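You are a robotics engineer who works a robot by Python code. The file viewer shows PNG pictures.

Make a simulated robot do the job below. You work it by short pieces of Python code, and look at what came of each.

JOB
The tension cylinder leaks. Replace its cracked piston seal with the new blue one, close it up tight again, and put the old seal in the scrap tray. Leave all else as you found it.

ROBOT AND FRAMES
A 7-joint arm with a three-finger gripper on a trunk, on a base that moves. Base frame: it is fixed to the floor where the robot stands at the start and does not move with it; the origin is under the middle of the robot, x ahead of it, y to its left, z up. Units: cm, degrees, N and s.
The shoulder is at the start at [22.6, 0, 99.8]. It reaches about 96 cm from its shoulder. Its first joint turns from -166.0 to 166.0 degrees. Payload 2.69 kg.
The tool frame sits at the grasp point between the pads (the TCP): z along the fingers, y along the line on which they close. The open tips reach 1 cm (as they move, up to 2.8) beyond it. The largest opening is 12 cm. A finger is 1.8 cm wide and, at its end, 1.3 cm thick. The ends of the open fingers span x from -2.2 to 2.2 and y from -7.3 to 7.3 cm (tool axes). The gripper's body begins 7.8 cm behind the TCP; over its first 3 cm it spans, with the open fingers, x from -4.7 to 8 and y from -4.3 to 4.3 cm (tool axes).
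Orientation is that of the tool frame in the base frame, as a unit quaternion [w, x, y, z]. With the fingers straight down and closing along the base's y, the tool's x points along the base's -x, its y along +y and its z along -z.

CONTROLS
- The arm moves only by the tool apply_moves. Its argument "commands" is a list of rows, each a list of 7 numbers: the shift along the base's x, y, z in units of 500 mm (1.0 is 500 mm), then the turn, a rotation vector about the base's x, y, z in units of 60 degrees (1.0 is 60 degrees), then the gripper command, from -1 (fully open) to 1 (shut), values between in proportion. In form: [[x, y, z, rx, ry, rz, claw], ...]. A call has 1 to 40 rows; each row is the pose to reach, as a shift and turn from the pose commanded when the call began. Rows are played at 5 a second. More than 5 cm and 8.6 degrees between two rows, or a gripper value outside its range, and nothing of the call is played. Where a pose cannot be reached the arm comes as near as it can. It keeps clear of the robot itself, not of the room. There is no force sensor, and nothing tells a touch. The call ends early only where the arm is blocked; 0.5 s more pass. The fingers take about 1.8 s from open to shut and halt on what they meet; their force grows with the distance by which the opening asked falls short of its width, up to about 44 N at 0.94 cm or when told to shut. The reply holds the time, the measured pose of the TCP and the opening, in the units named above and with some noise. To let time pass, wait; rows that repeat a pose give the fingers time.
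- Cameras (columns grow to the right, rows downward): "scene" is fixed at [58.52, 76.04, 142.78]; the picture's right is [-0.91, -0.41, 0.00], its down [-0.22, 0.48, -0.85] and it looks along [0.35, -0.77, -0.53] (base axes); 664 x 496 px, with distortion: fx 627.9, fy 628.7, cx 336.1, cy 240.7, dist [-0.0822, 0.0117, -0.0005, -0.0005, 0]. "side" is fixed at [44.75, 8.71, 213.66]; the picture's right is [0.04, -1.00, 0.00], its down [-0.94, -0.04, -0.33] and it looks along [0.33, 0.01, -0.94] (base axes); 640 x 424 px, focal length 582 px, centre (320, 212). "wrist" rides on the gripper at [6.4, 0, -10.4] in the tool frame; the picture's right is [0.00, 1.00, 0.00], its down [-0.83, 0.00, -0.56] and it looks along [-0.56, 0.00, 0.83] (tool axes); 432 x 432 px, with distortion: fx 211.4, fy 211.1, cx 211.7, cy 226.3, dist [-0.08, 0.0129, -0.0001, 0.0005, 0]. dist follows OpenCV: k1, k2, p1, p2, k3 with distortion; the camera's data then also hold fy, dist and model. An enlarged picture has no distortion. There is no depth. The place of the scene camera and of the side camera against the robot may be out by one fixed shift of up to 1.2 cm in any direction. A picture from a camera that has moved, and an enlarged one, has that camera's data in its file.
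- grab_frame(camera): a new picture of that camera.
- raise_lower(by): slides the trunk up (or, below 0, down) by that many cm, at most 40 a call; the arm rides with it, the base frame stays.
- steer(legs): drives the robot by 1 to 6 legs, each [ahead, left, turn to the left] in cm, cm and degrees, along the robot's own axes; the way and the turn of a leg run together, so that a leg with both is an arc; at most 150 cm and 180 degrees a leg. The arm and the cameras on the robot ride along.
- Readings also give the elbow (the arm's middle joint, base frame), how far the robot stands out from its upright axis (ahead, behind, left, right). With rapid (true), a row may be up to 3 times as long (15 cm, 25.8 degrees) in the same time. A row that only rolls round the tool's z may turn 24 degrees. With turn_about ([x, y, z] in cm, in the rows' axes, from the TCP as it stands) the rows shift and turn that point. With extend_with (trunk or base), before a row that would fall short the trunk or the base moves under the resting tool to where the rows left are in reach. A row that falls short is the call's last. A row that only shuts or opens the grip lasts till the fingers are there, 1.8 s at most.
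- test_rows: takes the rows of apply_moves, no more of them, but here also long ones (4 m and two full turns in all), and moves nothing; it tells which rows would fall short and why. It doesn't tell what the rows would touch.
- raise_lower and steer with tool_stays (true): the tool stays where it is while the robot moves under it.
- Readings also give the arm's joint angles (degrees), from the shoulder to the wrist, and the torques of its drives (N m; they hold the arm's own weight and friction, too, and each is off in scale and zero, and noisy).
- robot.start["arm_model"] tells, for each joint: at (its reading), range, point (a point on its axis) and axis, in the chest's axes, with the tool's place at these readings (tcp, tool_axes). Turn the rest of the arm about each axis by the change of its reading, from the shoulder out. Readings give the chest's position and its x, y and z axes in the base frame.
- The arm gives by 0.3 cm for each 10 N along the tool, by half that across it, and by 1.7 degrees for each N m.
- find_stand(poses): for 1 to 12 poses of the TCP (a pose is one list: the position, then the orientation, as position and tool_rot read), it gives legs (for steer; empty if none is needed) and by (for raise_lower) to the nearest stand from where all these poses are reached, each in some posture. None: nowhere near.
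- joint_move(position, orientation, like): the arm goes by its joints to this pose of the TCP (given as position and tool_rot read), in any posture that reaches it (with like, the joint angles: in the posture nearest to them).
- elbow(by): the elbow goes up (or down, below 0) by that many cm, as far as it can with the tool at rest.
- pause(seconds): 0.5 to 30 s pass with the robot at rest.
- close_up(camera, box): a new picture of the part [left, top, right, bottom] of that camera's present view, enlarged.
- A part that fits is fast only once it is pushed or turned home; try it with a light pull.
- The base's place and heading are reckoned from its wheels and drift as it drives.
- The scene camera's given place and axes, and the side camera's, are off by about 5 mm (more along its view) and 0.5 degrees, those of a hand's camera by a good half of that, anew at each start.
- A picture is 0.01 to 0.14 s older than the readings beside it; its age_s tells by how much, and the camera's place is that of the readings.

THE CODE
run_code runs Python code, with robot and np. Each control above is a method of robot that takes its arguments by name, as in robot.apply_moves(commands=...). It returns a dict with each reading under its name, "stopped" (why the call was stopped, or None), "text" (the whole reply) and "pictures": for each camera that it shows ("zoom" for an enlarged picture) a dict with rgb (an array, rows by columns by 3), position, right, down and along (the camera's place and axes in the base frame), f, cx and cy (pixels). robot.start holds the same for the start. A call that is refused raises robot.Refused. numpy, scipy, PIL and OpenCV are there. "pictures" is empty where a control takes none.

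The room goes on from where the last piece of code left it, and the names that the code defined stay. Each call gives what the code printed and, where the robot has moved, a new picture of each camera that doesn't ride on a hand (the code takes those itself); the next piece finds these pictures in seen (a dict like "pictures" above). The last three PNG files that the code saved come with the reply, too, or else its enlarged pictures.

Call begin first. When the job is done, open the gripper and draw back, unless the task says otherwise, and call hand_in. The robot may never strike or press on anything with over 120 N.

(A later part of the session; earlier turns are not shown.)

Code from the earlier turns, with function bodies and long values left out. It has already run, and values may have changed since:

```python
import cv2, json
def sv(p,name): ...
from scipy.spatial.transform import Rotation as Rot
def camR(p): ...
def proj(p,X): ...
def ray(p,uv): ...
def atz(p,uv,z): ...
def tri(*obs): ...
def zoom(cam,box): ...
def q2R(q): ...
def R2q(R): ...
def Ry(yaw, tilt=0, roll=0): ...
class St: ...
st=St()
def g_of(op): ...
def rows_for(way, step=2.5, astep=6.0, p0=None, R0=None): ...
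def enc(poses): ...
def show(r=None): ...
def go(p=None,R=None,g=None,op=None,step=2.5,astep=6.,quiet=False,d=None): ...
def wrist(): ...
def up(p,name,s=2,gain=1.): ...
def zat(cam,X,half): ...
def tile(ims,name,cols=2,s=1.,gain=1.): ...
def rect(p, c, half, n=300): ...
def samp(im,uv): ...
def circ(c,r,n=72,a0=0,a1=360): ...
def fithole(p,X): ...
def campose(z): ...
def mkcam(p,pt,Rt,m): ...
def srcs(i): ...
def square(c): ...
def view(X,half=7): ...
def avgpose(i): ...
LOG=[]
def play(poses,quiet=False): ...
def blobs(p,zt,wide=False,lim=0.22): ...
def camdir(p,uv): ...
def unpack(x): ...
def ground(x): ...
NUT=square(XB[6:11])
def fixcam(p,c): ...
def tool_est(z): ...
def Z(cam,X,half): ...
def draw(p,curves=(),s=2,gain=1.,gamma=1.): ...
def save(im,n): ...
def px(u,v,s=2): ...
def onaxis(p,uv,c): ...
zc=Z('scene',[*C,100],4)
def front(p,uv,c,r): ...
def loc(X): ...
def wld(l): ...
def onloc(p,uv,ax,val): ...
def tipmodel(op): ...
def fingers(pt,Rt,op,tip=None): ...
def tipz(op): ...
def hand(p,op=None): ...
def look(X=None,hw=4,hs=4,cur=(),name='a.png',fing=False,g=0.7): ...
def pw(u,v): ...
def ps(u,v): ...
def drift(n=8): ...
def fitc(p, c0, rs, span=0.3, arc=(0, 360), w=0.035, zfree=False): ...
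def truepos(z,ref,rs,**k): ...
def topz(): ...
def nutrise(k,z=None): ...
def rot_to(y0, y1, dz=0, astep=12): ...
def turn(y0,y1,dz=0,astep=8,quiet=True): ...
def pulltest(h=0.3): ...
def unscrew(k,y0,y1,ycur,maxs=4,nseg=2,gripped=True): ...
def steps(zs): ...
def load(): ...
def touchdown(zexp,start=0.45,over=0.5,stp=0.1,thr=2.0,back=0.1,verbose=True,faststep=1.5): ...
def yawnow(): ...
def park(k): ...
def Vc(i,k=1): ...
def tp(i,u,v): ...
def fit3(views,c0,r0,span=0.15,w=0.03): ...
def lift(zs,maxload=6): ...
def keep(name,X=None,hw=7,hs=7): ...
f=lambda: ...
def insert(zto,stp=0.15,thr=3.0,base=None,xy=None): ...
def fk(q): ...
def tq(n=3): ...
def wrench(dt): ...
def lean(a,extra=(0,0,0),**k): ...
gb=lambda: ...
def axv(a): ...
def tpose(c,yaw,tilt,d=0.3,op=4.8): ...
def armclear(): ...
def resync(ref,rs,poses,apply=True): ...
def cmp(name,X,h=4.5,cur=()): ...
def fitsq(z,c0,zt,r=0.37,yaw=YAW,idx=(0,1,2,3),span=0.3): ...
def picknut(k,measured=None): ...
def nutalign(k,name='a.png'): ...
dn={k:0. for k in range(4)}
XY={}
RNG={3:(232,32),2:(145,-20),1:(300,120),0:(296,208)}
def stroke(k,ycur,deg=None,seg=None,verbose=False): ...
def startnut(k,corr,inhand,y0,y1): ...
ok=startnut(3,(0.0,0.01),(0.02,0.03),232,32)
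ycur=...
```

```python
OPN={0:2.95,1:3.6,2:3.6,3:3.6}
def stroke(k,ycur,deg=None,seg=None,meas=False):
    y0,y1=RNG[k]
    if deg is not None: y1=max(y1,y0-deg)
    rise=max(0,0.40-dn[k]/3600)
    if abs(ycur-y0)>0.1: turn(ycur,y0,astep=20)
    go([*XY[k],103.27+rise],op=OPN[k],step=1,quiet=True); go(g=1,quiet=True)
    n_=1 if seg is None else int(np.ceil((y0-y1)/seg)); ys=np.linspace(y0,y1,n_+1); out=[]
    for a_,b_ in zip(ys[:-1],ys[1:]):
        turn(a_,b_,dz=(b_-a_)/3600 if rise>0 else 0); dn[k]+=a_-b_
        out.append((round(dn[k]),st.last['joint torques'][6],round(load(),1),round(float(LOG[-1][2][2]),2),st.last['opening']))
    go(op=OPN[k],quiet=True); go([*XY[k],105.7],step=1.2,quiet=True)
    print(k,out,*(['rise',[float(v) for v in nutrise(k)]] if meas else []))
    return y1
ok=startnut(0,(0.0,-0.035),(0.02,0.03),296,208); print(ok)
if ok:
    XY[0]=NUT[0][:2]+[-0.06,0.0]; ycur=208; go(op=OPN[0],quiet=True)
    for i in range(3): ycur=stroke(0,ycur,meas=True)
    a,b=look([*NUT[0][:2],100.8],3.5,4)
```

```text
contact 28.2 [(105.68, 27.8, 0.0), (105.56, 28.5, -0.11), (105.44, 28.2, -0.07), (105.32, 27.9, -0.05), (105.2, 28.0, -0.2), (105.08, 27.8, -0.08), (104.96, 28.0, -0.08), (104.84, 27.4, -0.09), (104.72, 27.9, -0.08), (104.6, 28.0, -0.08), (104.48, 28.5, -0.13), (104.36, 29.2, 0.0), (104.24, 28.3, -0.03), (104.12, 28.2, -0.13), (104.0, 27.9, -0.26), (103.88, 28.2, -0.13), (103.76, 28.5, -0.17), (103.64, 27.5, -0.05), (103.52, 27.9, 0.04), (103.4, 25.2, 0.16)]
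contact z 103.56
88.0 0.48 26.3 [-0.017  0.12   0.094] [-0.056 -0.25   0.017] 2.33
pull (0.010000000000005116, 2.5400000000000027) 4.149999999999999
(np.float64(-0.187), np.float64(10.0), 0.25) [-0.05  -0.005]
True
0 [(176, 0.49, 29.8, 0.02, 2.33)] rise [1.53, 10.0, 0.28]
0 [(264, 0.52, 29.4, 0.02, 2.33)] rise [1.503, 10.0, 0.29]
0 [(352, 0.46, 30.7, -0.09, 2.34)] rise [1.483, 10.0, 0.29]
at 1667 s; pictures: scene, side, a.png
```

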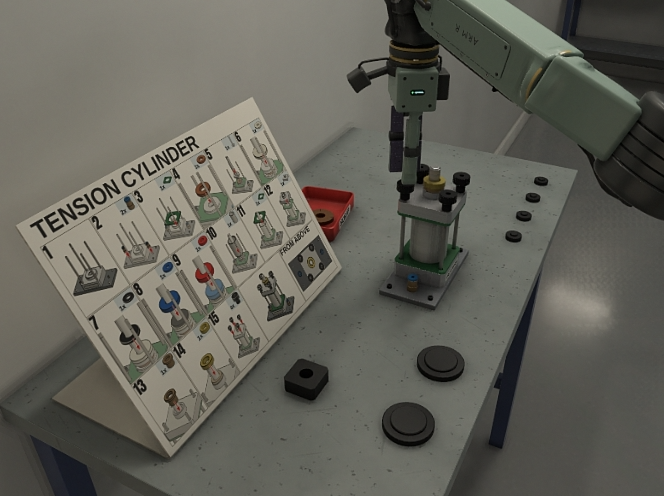

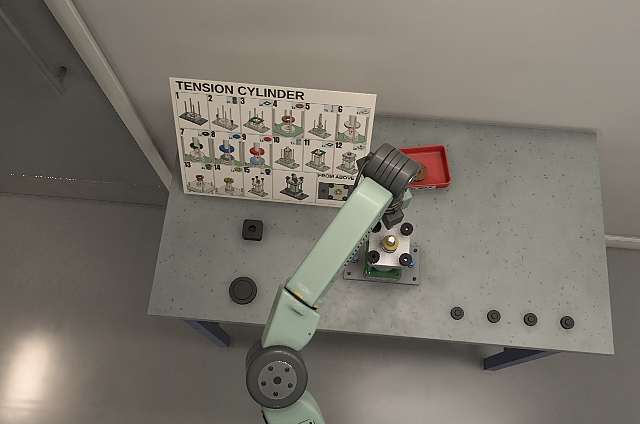

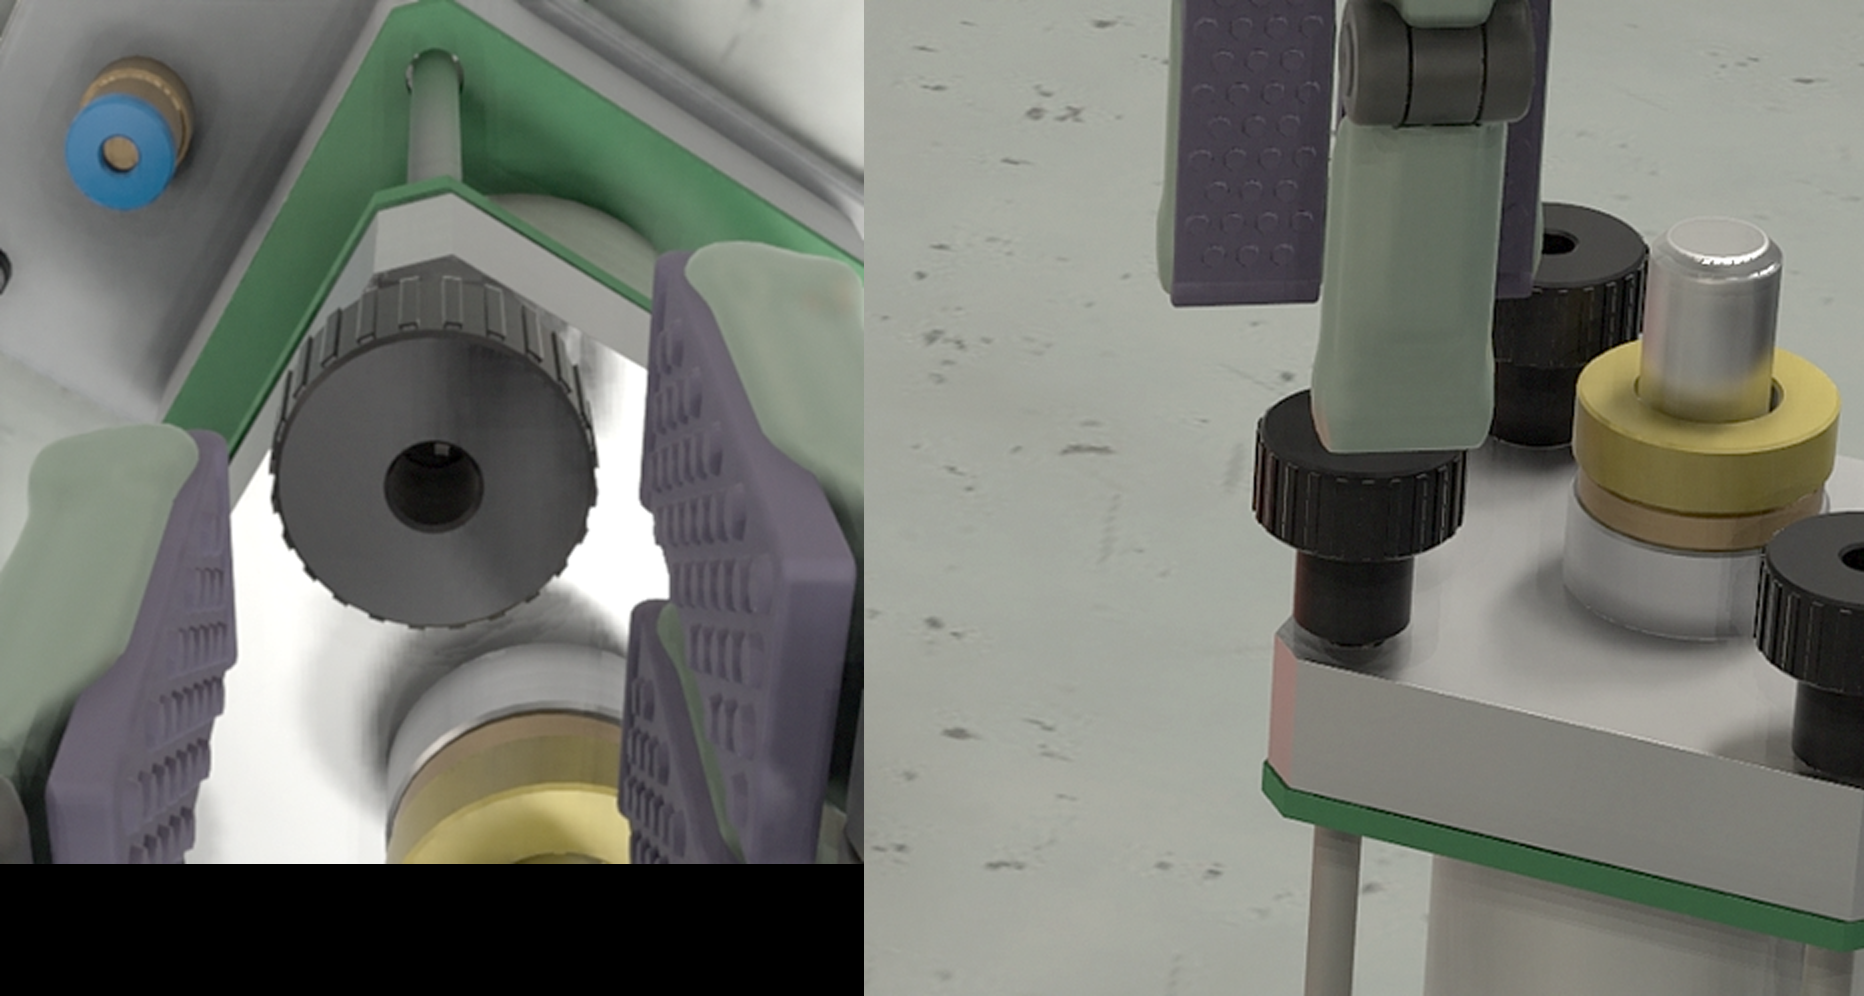

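```python
while dn[0]<1259: ycur=stroke(0,ycur,deg=1260-dn[0])
go([*XY[0],110],step=1.5,quiet=True); z3=topz()
for k in range(4): print(k,dn[k],[float(v) for v in nutrise(k,z3)])
save(np.hstack([draw(zc,[],2,1.3,.7)[:,200:1150],draw(z3,[],2,1.3,.7)[:,200:1150]]),'a.png'); print(ycur); drift(20)
```

```text
0 [(440, 0.42, 29.7, 0.02, 2.32)]
0 [(528, 0.42, 29.2, 0.02, 2.32)]
0 [(616, 0.49, 27.9, -0.12, 2.32)]
0 [(704, 0.47, 29.6, -0.09, 2.3)]
0 [(792, 0.46, 29.0, 0.24, 2.35)]
0 [(880, 0.47, 31.2, -0.12, 2.32)]
0 [(968, 0.5, 31.2, 0.02, 2.33)]
0 [(1056, 0.47, 30.2, 0.02, 2.33)]
0 [(1144, 0.43, 28.6, 0.02, 2.34)]
0 [(1232, 0.45, 29.9, -0.12, 2.35)]
0 [(1260, 0.43, 27.4, 0.06, 2.31)]
0 1260.0 [0.047, 0.0, 0.99]
1 1260.0 [0.048, 0.25, 0.99]
2 1260.0 [0.046, 0.25, 0.99]
3 1260.0 [0.048, 0.25, 0.98]
268.0
drift [ 0.032  0.016 -0.028] [ 0.025  0.072 -0.051]
at 1748 s; pictures: scene, side, a.png
```

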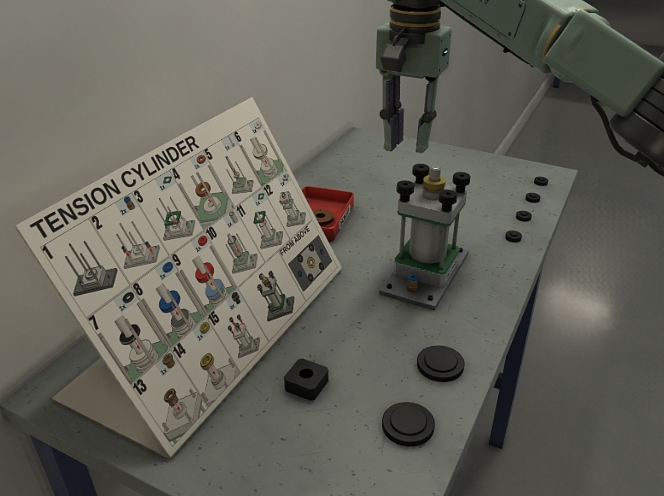

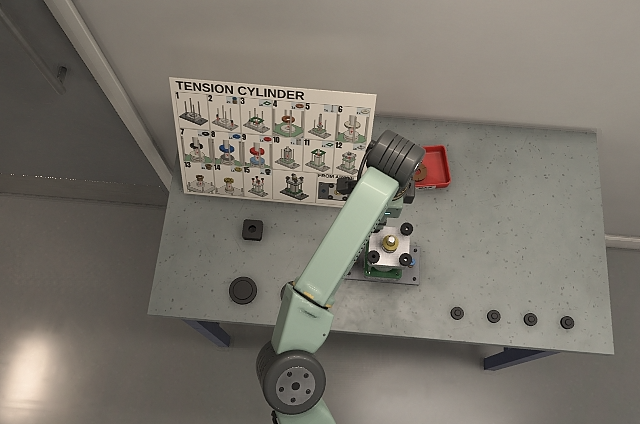

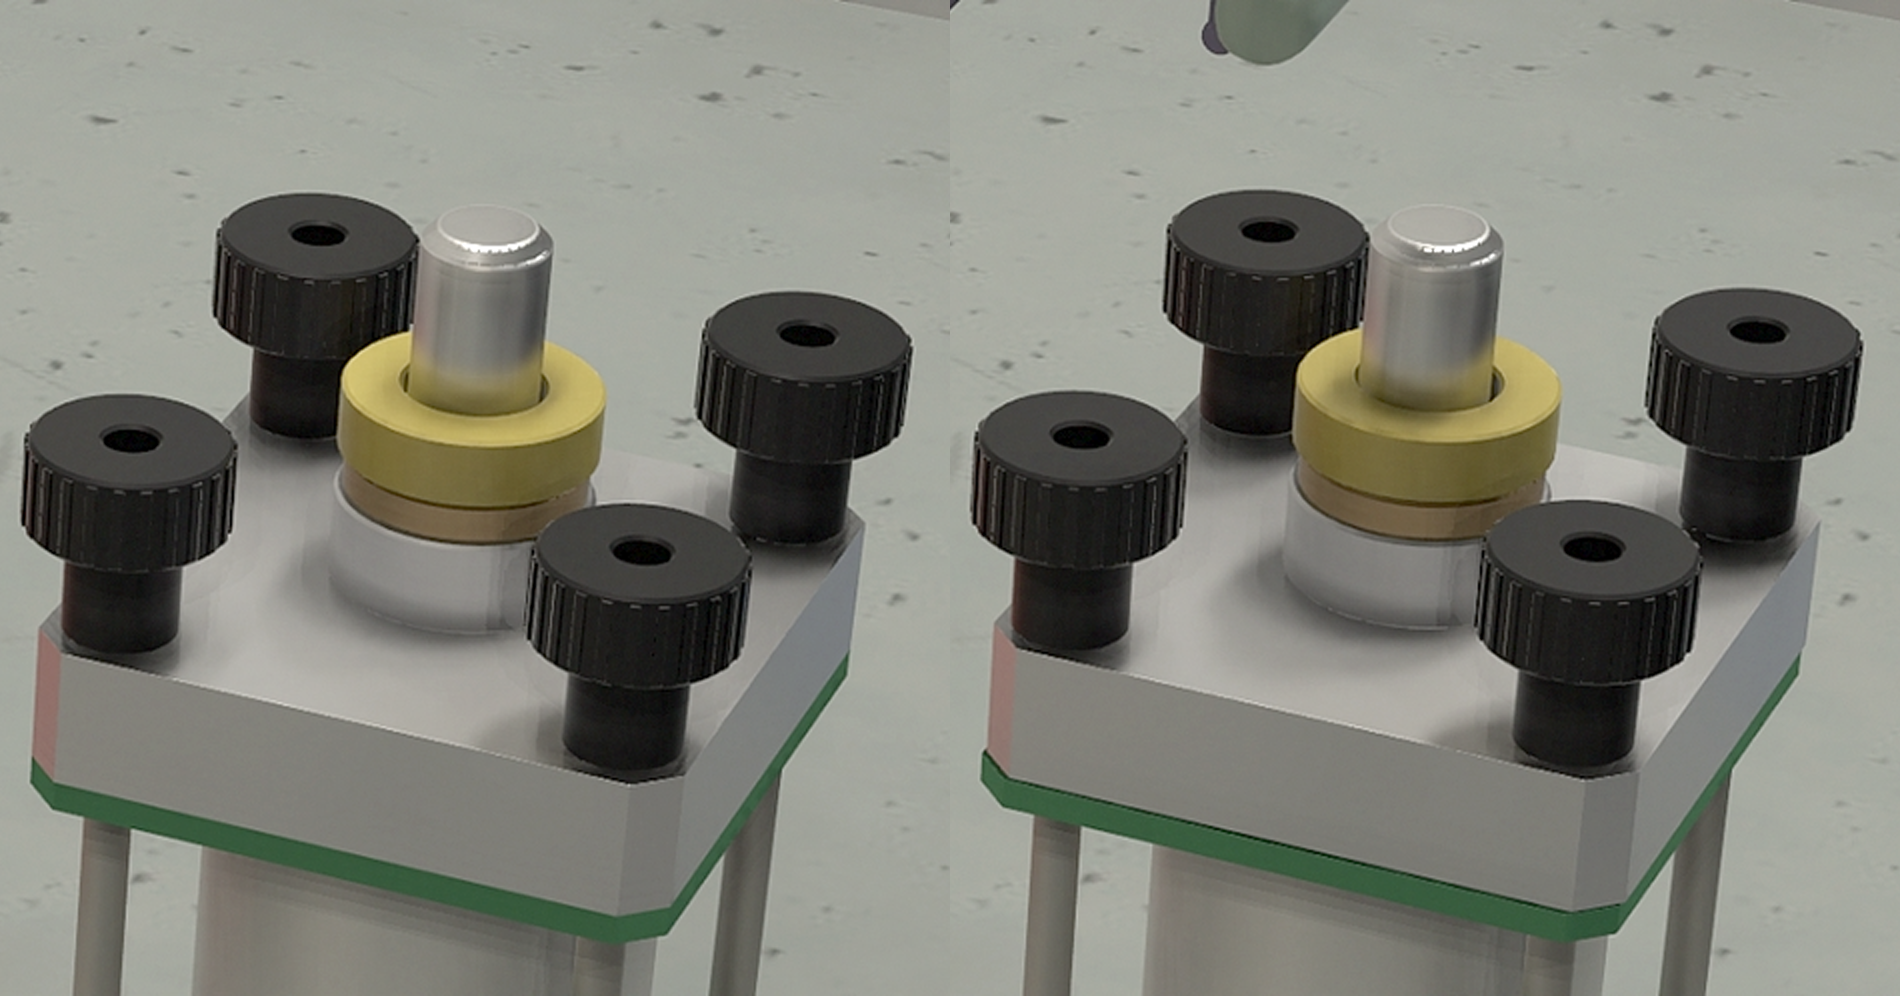

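```python
def tighten(k,ycur,stp=6,tmax=0.45,maxdeg=None,pre=0):
    y0,y1=RNG[k]
    if abs(ycur-y0)>0.1: turn(ycur,y0,astep=20)
    go([*XY[k],103.27+max(0,0.40-dn[k]/3600)],op=OPN[k],step=1,quiet=True); go(g=1,quiet=True)
    t0=tq(2)[6]; y=y0; out=[]; done=False
    if pre: turn(y,y-pre,dz=-pre/3600); y-=pre; dn[k]+=pre
    while y-stp>=y1-1e-6 and (maxdeg is None or y0-y<maxdeg):
        turn(y,y-stp); y-=stp; dn[k]+=stp; t=st.last['joint torques'][6]-t0
        out.append((round(dn[k]),round(float(t),2),round(float(LOG[-1][2][2]),2),st.last['opening']))
        if abs(t)>tmax: done=True; break
    print(k,'t0',round(t0,2),out); return y,done
go([*XY[0],106],step=1.5,quiet=True); ycur=stroke(0,ycur)
ycur=stroke(0,ycur,deg=40)
y,done=tighten(0,ycur,stp=5); print(y,done)
a,b=look([*NUT[0][:2],100.8],3.5,4)
```

```text
0 [(1348, 0.44, 29.7, 0.24, 2.34)]
0 [(1388, 0.55, 29.1, 0.19, 2.36)]
0 t0 0.39 [(1393, 0.16, 0.1, 2.36), (1398, 0.18, 0.26, 2.36), (1403, 0.11, 0.28, 2.36), (1408, 0.17, 0.49, 2.36), (1413, 0.17, 0.13, 2.36), (1418, 0.23, -0.05, 2.36), (1423, 0.18, 0.33, 2.36), (1428, 0.21, 0.35, 2.36), (1433, 0.19, 0.45, 2.36), (1438, 0.27, 0.33, 2.36), (1443, 0.23, 0.44, 2.36), (1448, 0.21, 0.46, 2.36), (1453, 0.23, 0.18, 2.36), (1458, 0.16, 0.41, 2.36), (1463, 0.16, 0.22, 2.36), (1468, 0.14, 0.0, 2.36), (1473, 0.17, 0.32, 2.36)]
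211 False
at 1776 s; pictures: scene, side, a.png
```

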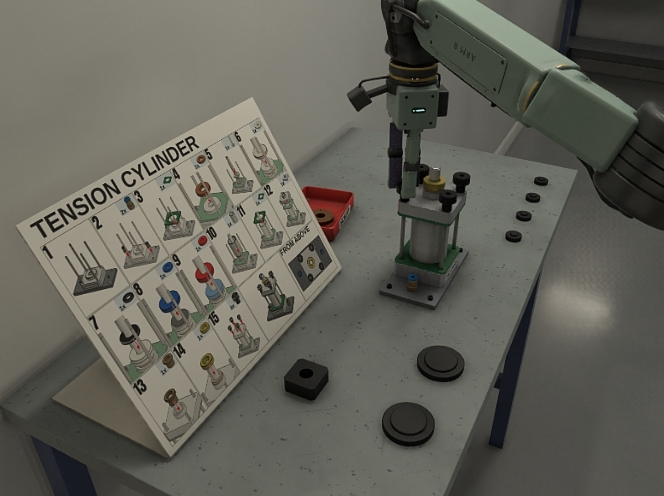

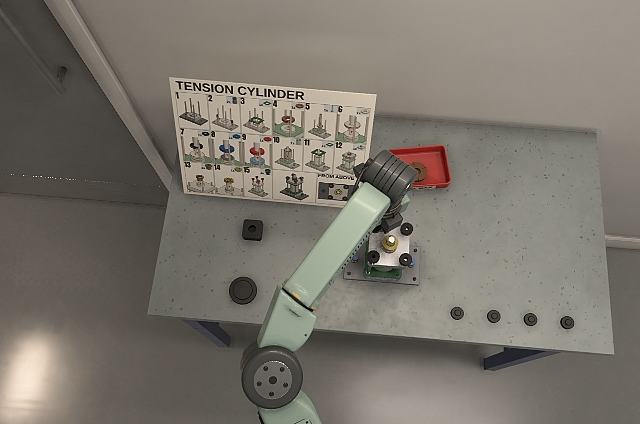

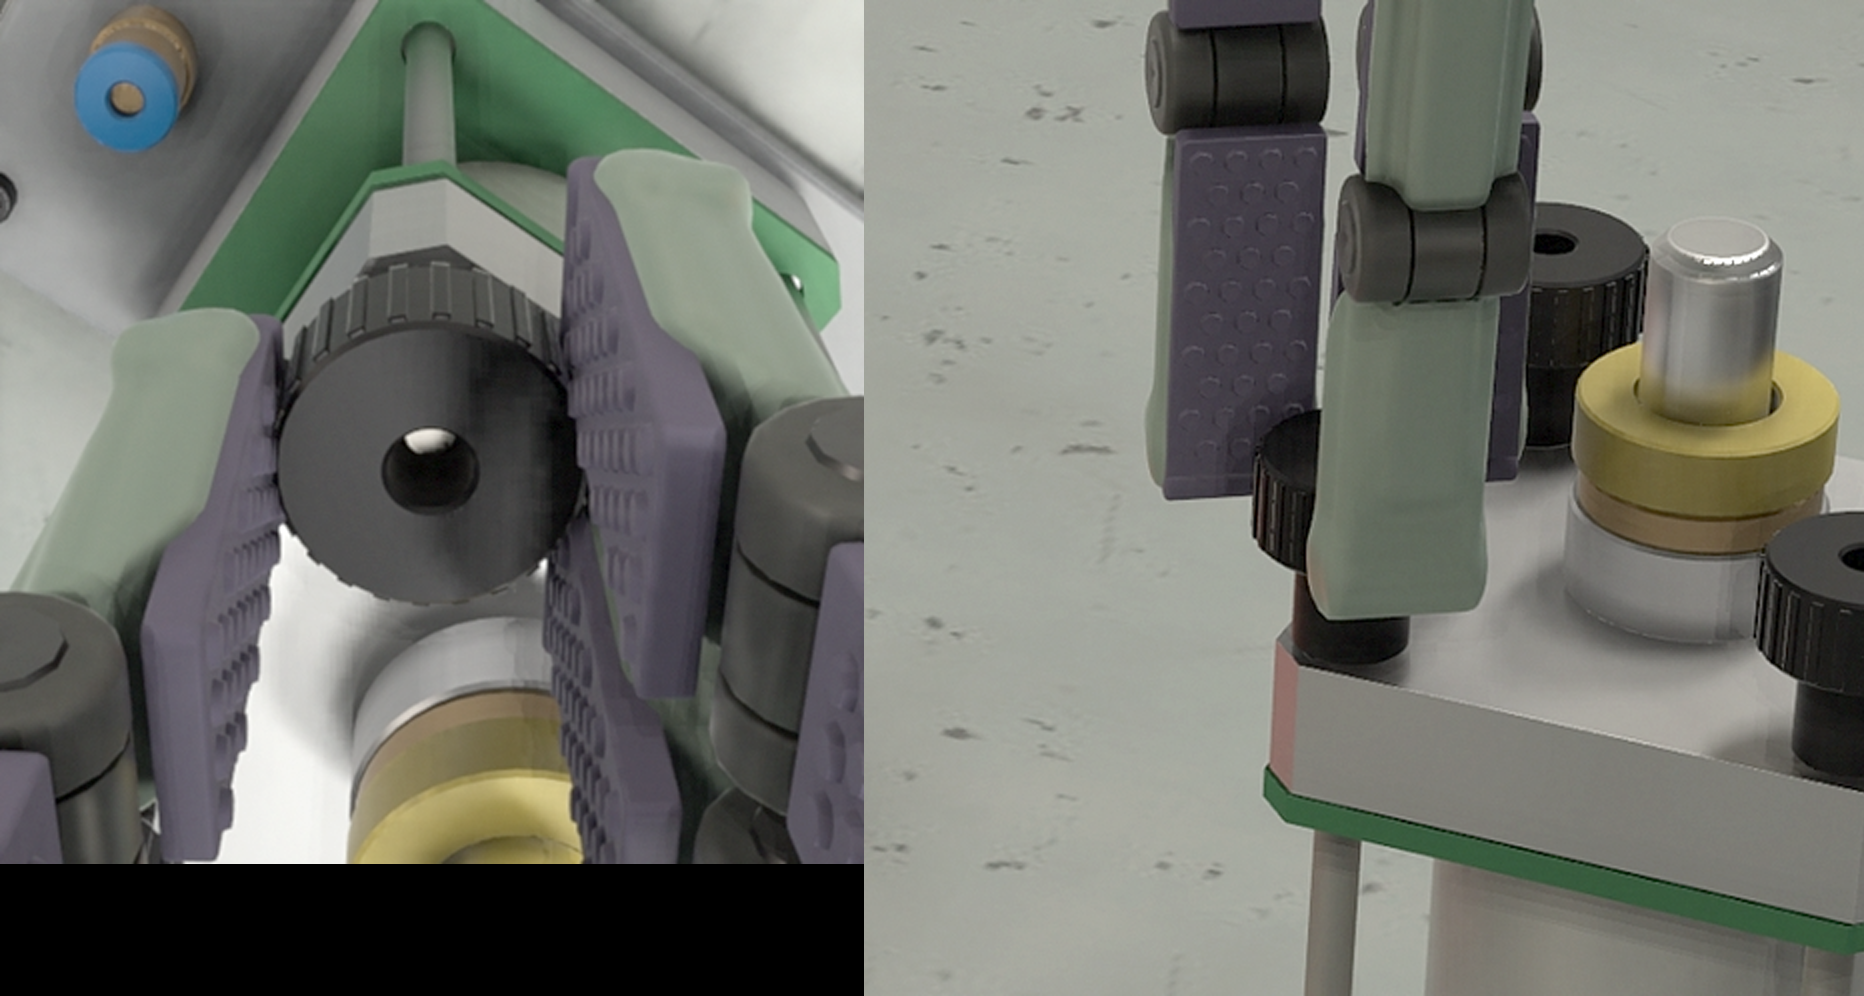

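```python
def knurl():
    top=np.array([*st.p[:2],101.55]); z=Z('wrist',top,2.5)
    c,s=fitc(z,top,[(0.355,0),(1.2,0)],span=0.2)
    y=yawnow(); ang=np.radians(y+180+np.linspace(-50,50,401))
    P=np.array([np.c_[c[0]+1.22*np.cos(ang),c[1]+1.22*np.sin(ang),np.full(401,101.55-d)] for d in np.linspace(0.25,0.85,7)])
    v=np.array([samp(z['rgb'].astype(np.float32),proj(z,p)[None])[0].mean(1) for p in P]).mean(0)
    v=v-cv2.GaussianBlur(v[None],(0,0),30)[0]; a=np.linspace(-50,50,401)
    F=(v*np.hanning(401)*np.exp(-2j*np.pi*a/15)).sum()
    return round(float(np.degrees(np.angle(F))/24),1),round(float(abs(F)),0),z
def tighten(k,ycur,stp=6,tmax=0.45,maxdeg=None,pre=0,kn=False):
    y0,y1=RNG[k]
    if abs(ycur-y0)>0.1: turn(ycur,y0,astep=20)
    go([*XY[k],103.27+max(0,0.40-dn[k]/3600)],op=OPN[k],step=1,quiet=True); go(g=1,quiet=True)
    t0=0.44; y=y0; out=[]; done=False; global KN; KN=[]
    if pre: turn(y,y-pre,dz=-pre/3600); y-=pre; dn[k]+=pre
    if kn: q=knurl(); KN.append(q[2]); out.append(q[:2])
    while y-stp>=y1-1e-6 and (maxdeg is None or y0-y<maxdeg):
        turn(y,y-stp); y-=stp; dn[k]+=stp; t=st.last['joint torques'][6]-t0
        o=(round(dn[k]),round(float(t),2),round(float(LOG[-1][2][2]),2),st.last['opening'])
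        if kn: q=knurl(); KN.append(q[2]); o=o+q[:1]
        out.append(o)
        if abs(t)>tmax: done=True; break
    print(k,out); return y,done
go(op=OPN[0],quiet=True); go([*XY[0],109.5],step=1.5,quiet=True); z3=topz()
print([[float(v) for v in nutrise(k,z3)] for k in range(4)])
go([*XY[0],105.7],step=1.5,quiet=True)
y,done=tighten(0,y,stp=4,kn=True,maxdeg=40); print(y,done)
save(np.hstack([draw(q,[],1,1.5,.6) for q in (KN[0],KN[1],KN[2],KN[-1])]),'a.png')
```

```text
[[-0.007, 0.0, 0.98], [0.048, 0.0, 0.99], [0.046, 0.25, 0.98], [0.048, 0.25, 0.98]]
0 [(-6.1, 122.0), (1477, 0.13, 0.43, 2.33, 5.3), (1481, 0.14, 0.39, 2.33, -6.4), (1485, 0.15, 0.22, 2.33, 4.9), (1489, 0.14, 0.23, 2.33, -7.4), (1493, 0.12, 0.49, 2.33, 5.3), (1497, 0.1, 0.43, 2.33, 7.4), (1501, 0.1, 0.22, 2.33, 4.9), (1505, 0.16, 0.32, 2.33, 5.8), (1509, 0.24, 0.51, 2.33, 4.3), (1513, 0.16, 0.35, 2.33, 2.9)]
256 False
at 1787 s; pictures: scene, side, a.png
```

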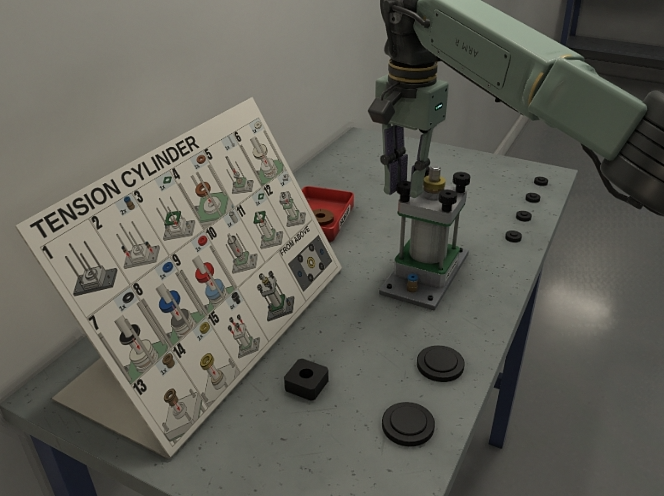

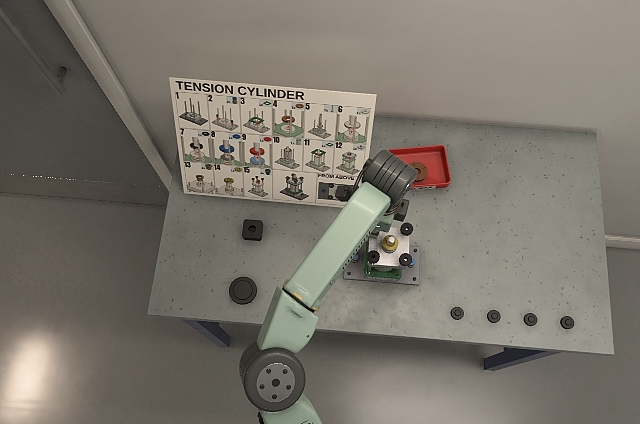

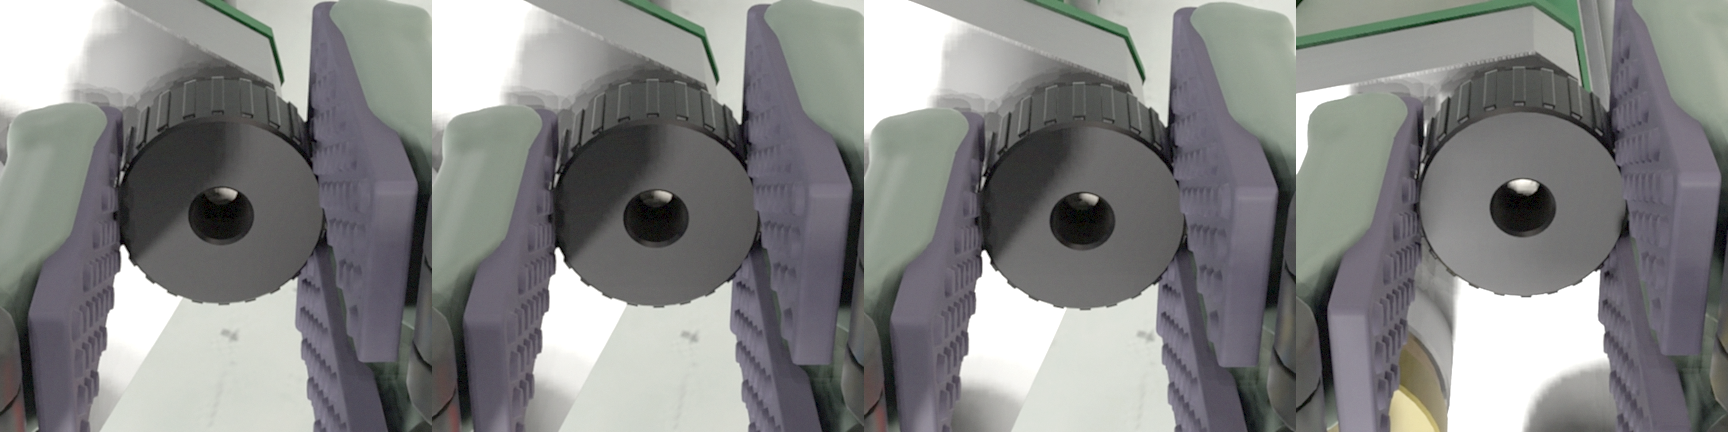

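```python
go(op=OPN[0],quiet=True); go([*XY[0],109.5],step=1.5,quiet=True); z3=topz()
print([[float(v) for v in nutrise(k,z3)] for k in range(4)])
save(np.hstack([draw(zc,[],2,1.3,.7)[:,200:1150],draw(z3,[],2,1.3,.7)[:,200:1150]]),'a.png')
turn(y,232,astep=20); go([*XY[3],109],op=3.6,quiet=True); go([*XY[3],105.7],step=1.5,quiet=True)
y,done=tighten(3,232,stp=10,tmax=0.4); print(y,done)
go(op=OPN[3],quiet=True); go([*XY[3],109.5],step=1.5,quiet=True); z3=topz()
print([[float(v) for v in nutrise(k,z3)] for k in range(4)])
```

```text
[[-0.013, 0.0, 0.99], [0.048, 0.0, 0.99], [0.046, 0.25, 0.99], [0.054, 0.25, 0.98]]
3 [(1270, 0.08, 0.2, 2.33), (1280, 0.09, 0.16, 2.33), (1290, 0.05, 0.26, 2.33), (1300, 0.15, 0.06, 2.33), (1310, 0.13, 0.06, 2.33), (1320, 0.15, 0.32, 2.33), (1330, 0.15, 0.17, 2.33), (1340, 0.14, 0.12, 2.33), (1350, 0.15, -0.03, 2.33), (1360, 0.17, 0.2, 2.33), (1370, 0.08, 0.26, 2.33), (1380, 0.15, 0.02, 2.33), (1390, 0.17, 0.02, 2.33), (1400, 0.13, 0.43, 2.33), (1410, 0.17, 0.13, 2.33), (1420, 0.21, 0.18, 2.33), (1430, 0.18, 0.42, 2.33), (1440, 0.2, 0.1, 2.33), (1450, 0.08, -0.06, 2.33), (1460, 0.32, 0.41, 2.33)]
32 False
[[-0.013, 0.0, 0.99], [0.048, 0.0, 0.99], [0.046, 0.25, 0.98], [0.007, 0.0, 0.98]]
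at 1811 s; pictures: scene, side, a.png
```

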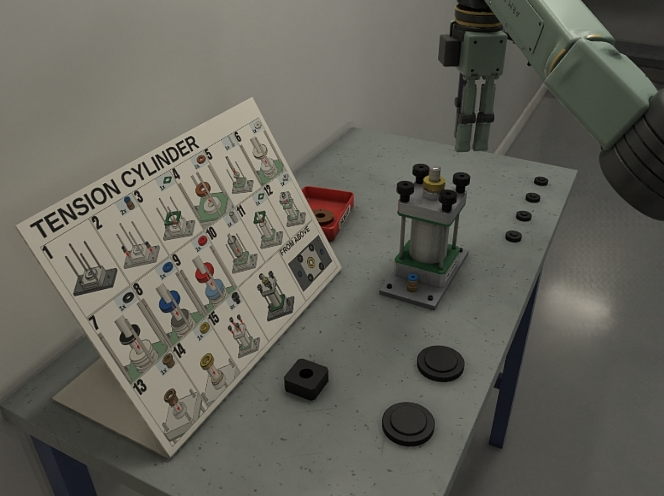

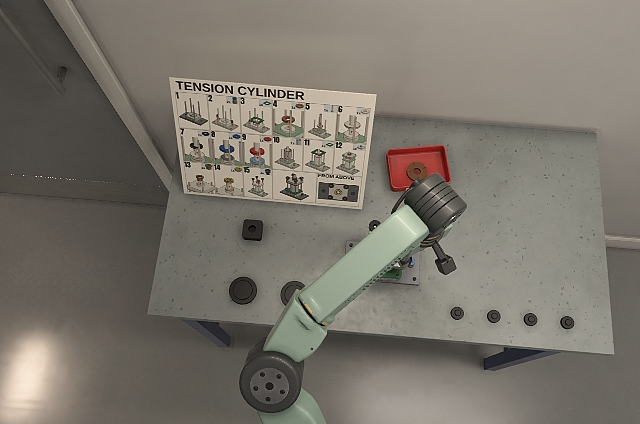

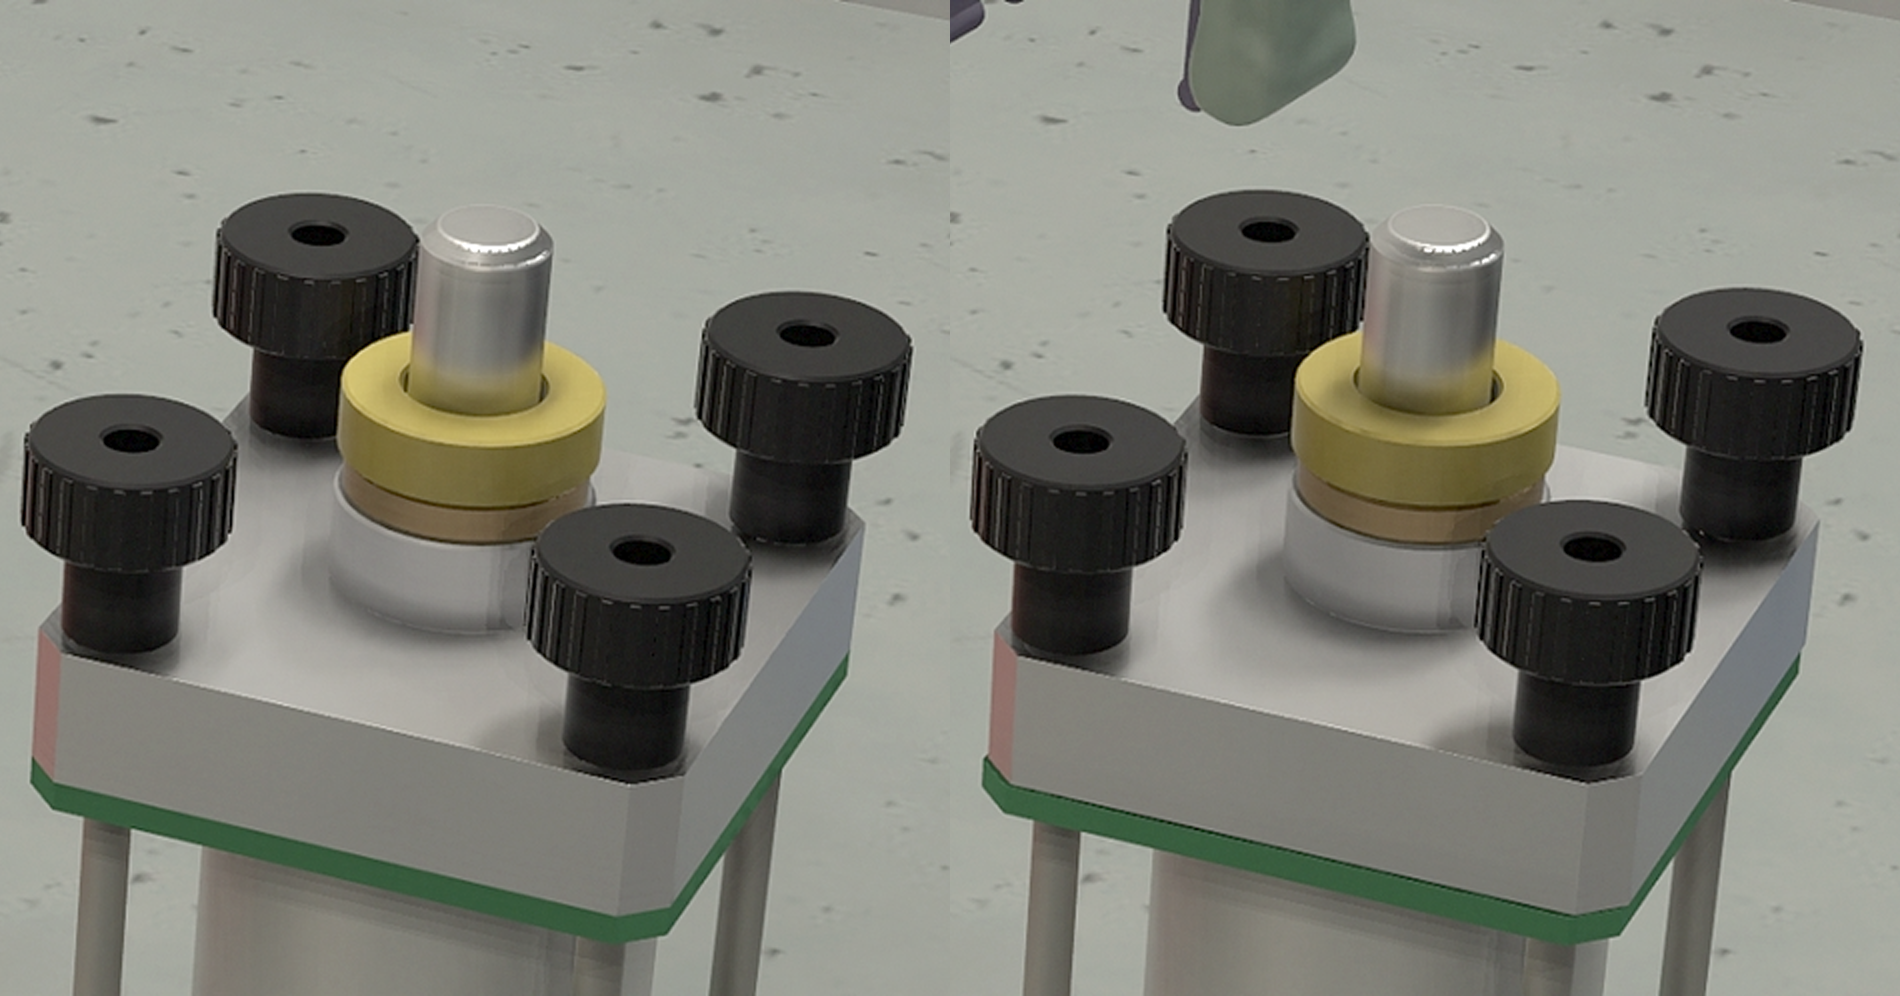

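```python
turn(32,145,astep=20); go([*XY[2],109],op=3.6,quiet=True); go([*XY[2],105.7],step=1.5,quiet=True)
y,done=tighten(2,145,stp=15,tmax=0.4); print(y,done)
go(op=OPN[2],quiet=True); go([*XY[2],109.5],step=1.5,quiet=True)
turn(y,150,astep=20); go([*XY[1],109],op=3.6,quiet=True); turn(150,300,astep=20); go([*XY[1],105.7],step=1.5,quiet=True)
y,done=tighten(1,300,stp=15,tmax=0.4); print(y,done)
go(op=OPN[1],quiet=True); go([*XY[1],109.5],step=1.5,quiet=True); z3=topz()
print([[float(v) for v in nutrise(k,z3)] for k in range(4)],dn)
save(np.hstack([draw(zc,[],2,1.3,.7)[:,200:1150],draw(z3,[],2,1.3,.7)[:,200:1150]]),'a.png')
```

```text
2 [(1275, 0.02, -0.16, 2.31), (1290, -0.02, 0.07, 2.31), (1305, 0.05, 0.23, 2.31), (1320, -0.06, 0.22, 2.31), (1335, 0.05, 0.05, 2.31), (1350, 0.02, 0.03, 2.31), (1365, 0.06, -0.23, 2.31), (1380, 0.02, -0.18, 2.31), (1395, 0.0, -0.13, 2.31), (1410, 0.03, -0.39, 2.31), (1425, 0.13, -0.28, 2.31)]
-20 False
1 [(1275, 0.1, -0.05, 2.3), (1290, 0.05, -0.16, 2.3), (1305, 0.06, 0.21, 2.3), (1320, 0.05, 0.0, 2.3), (1335, -0.03, 0.18, 2.3), (1350, 0.02, -0.09, 2.3), (1365, 0.05, -0.18, 2.3), (1380, 0.06, -0.11, 2.3), (1395, -0.01, 0.07, 2.3), (1410, 0.06, -0.02, 2.3), (1425, 0.15, 0.08, 2.3), (1440, 0.03, 0.1, 2.3)]
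120 False
[[-0.013, 0.0, 0.98], [-0.0, 0.0, 0.95], [-0.0, 0.0, 0.99], [-0.0, 0.25, 0.98]] {0: np.float64(1513.0), 1: np.float64(1440.0), 2: np.float64(1425.0), 3: np.float64(1460.0)}
at 1847 s; pictures: scene, side, a.png
```

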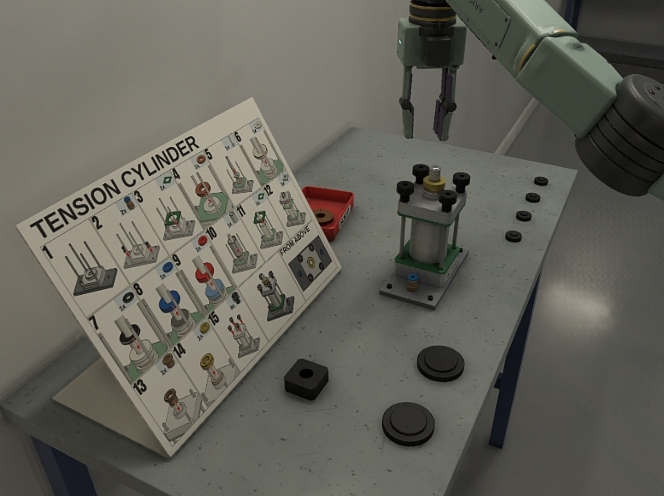

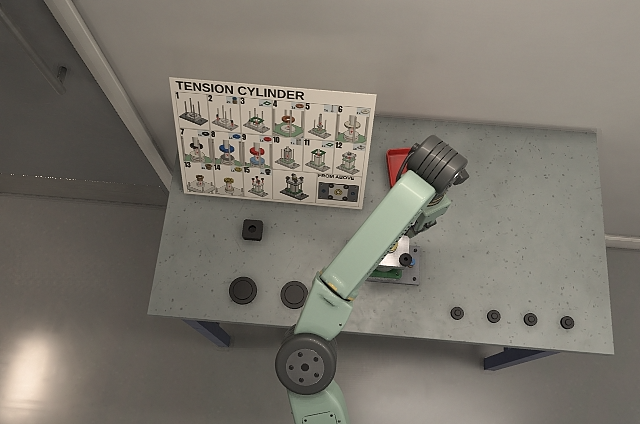

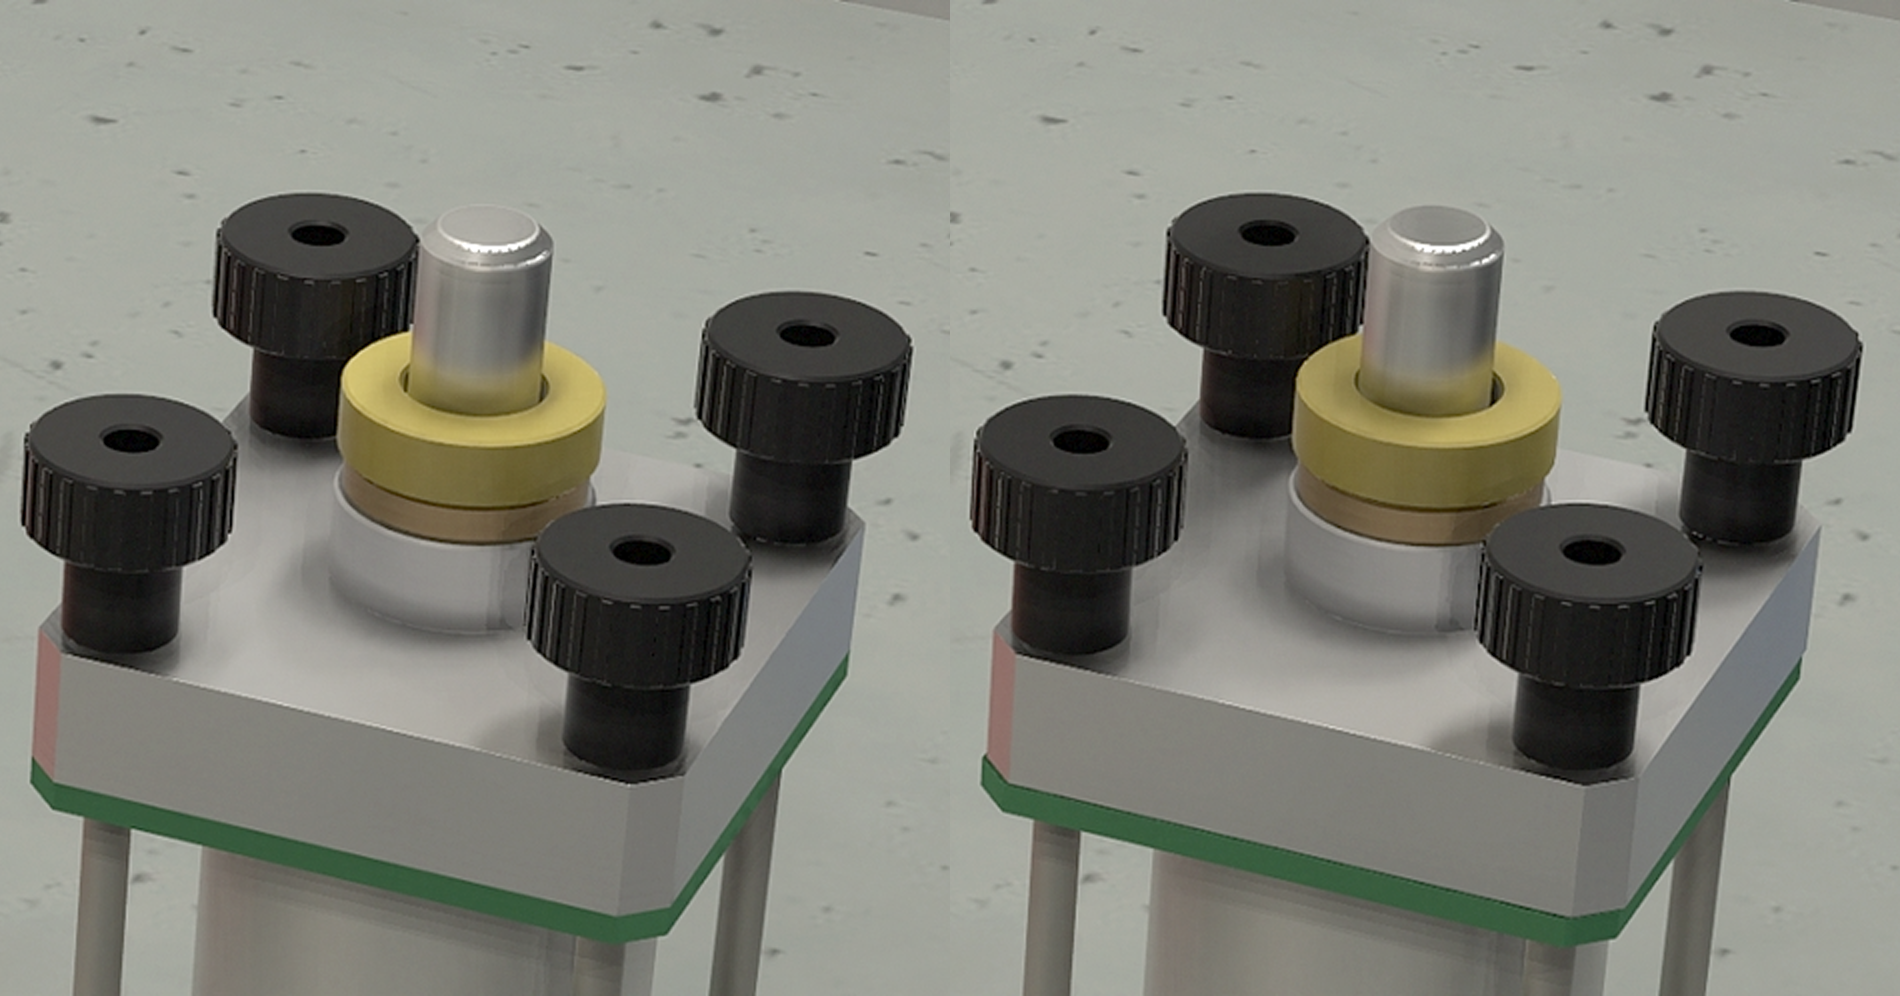

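```python
go([*XY[1],105.7],step=1.5,quiet=True)
y,done=tighten(1,y,stp=6,tmax=0.45,maxdeg=120,kn=True); print(y,done)
save(np.hstack([draw(q,[],1,1.5,.6) for q in (KN[-4:] if len(KN)>3 else KN)]),'b.png')
go(op=OPN[1],quiet=True); go([*XY[1],109.5],step=1.5,quiet=True); z3=topz()
print([[float(v) for v in nutrise(k,z3)] for k in range(4)],dn)
save(np.hstack([draw(zc,[],2,1.3,.7)[:,200:1150],draw(z3,[],2,1.3,.7)[:,200:1150]]),'a.png')
```

```text
1 [(-2.2, 106.0), (1446, 0.09, 0.24, 2.31, -3.8), (1452, 0.1, -0.02, 2.31, -3.2), (1458, 0.13, 0.09, 2.31, -3.2), (1464, 0.13, -0.09, 2.31, -3.4), (1470, 0.14, 0.16, 2.31, -3.3), (1476, 0.12, 0.16, 2.31, -3.9), (1482, 0.12, 0.07, 2.31, -2.9), (1488, 0.23, 0.18, 2.31, -3.5), (1494, 0.18, 0.33, 2.31, -4.1), (1500, 0.17, 0.26, 2.31, -4.9), (1506, 0.16, 0.26, 2.31, -4.5), (1512, 0.21, 0.41, 2.31, -3.2), (1518, 0.27, 0.09, 2.31, -4.8), (1524, 0.13, 0.36, 2.31, -3.4), (1530, 0.2, 0.27, 2.31, -2.0), (1536, 0.11, 0.37, 2.31, 6.8), (1542, 0.23, 0.42, 2.31, -5.2), (1548, 0.19, 0.52, 2.31, 6.0), (1554, 0.25, 0.19, 2.31, -5.6), (1560, 0.24, 0.46, 2.31, -6.5)]
180 False
[[-0.013, 0.0, 0.97], [-0.021, -0.25, 0.94], [0.007, 0.0, 0.99], [-0.0, 0.0, 0.99]] {0: np.float64(1513.0), 1: np.float64(1560.0), 2: np.float64(1425.0), 3: np.float64(1460.0)}
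at 1865 s; pictures: scene, side, b.png, a.png
```

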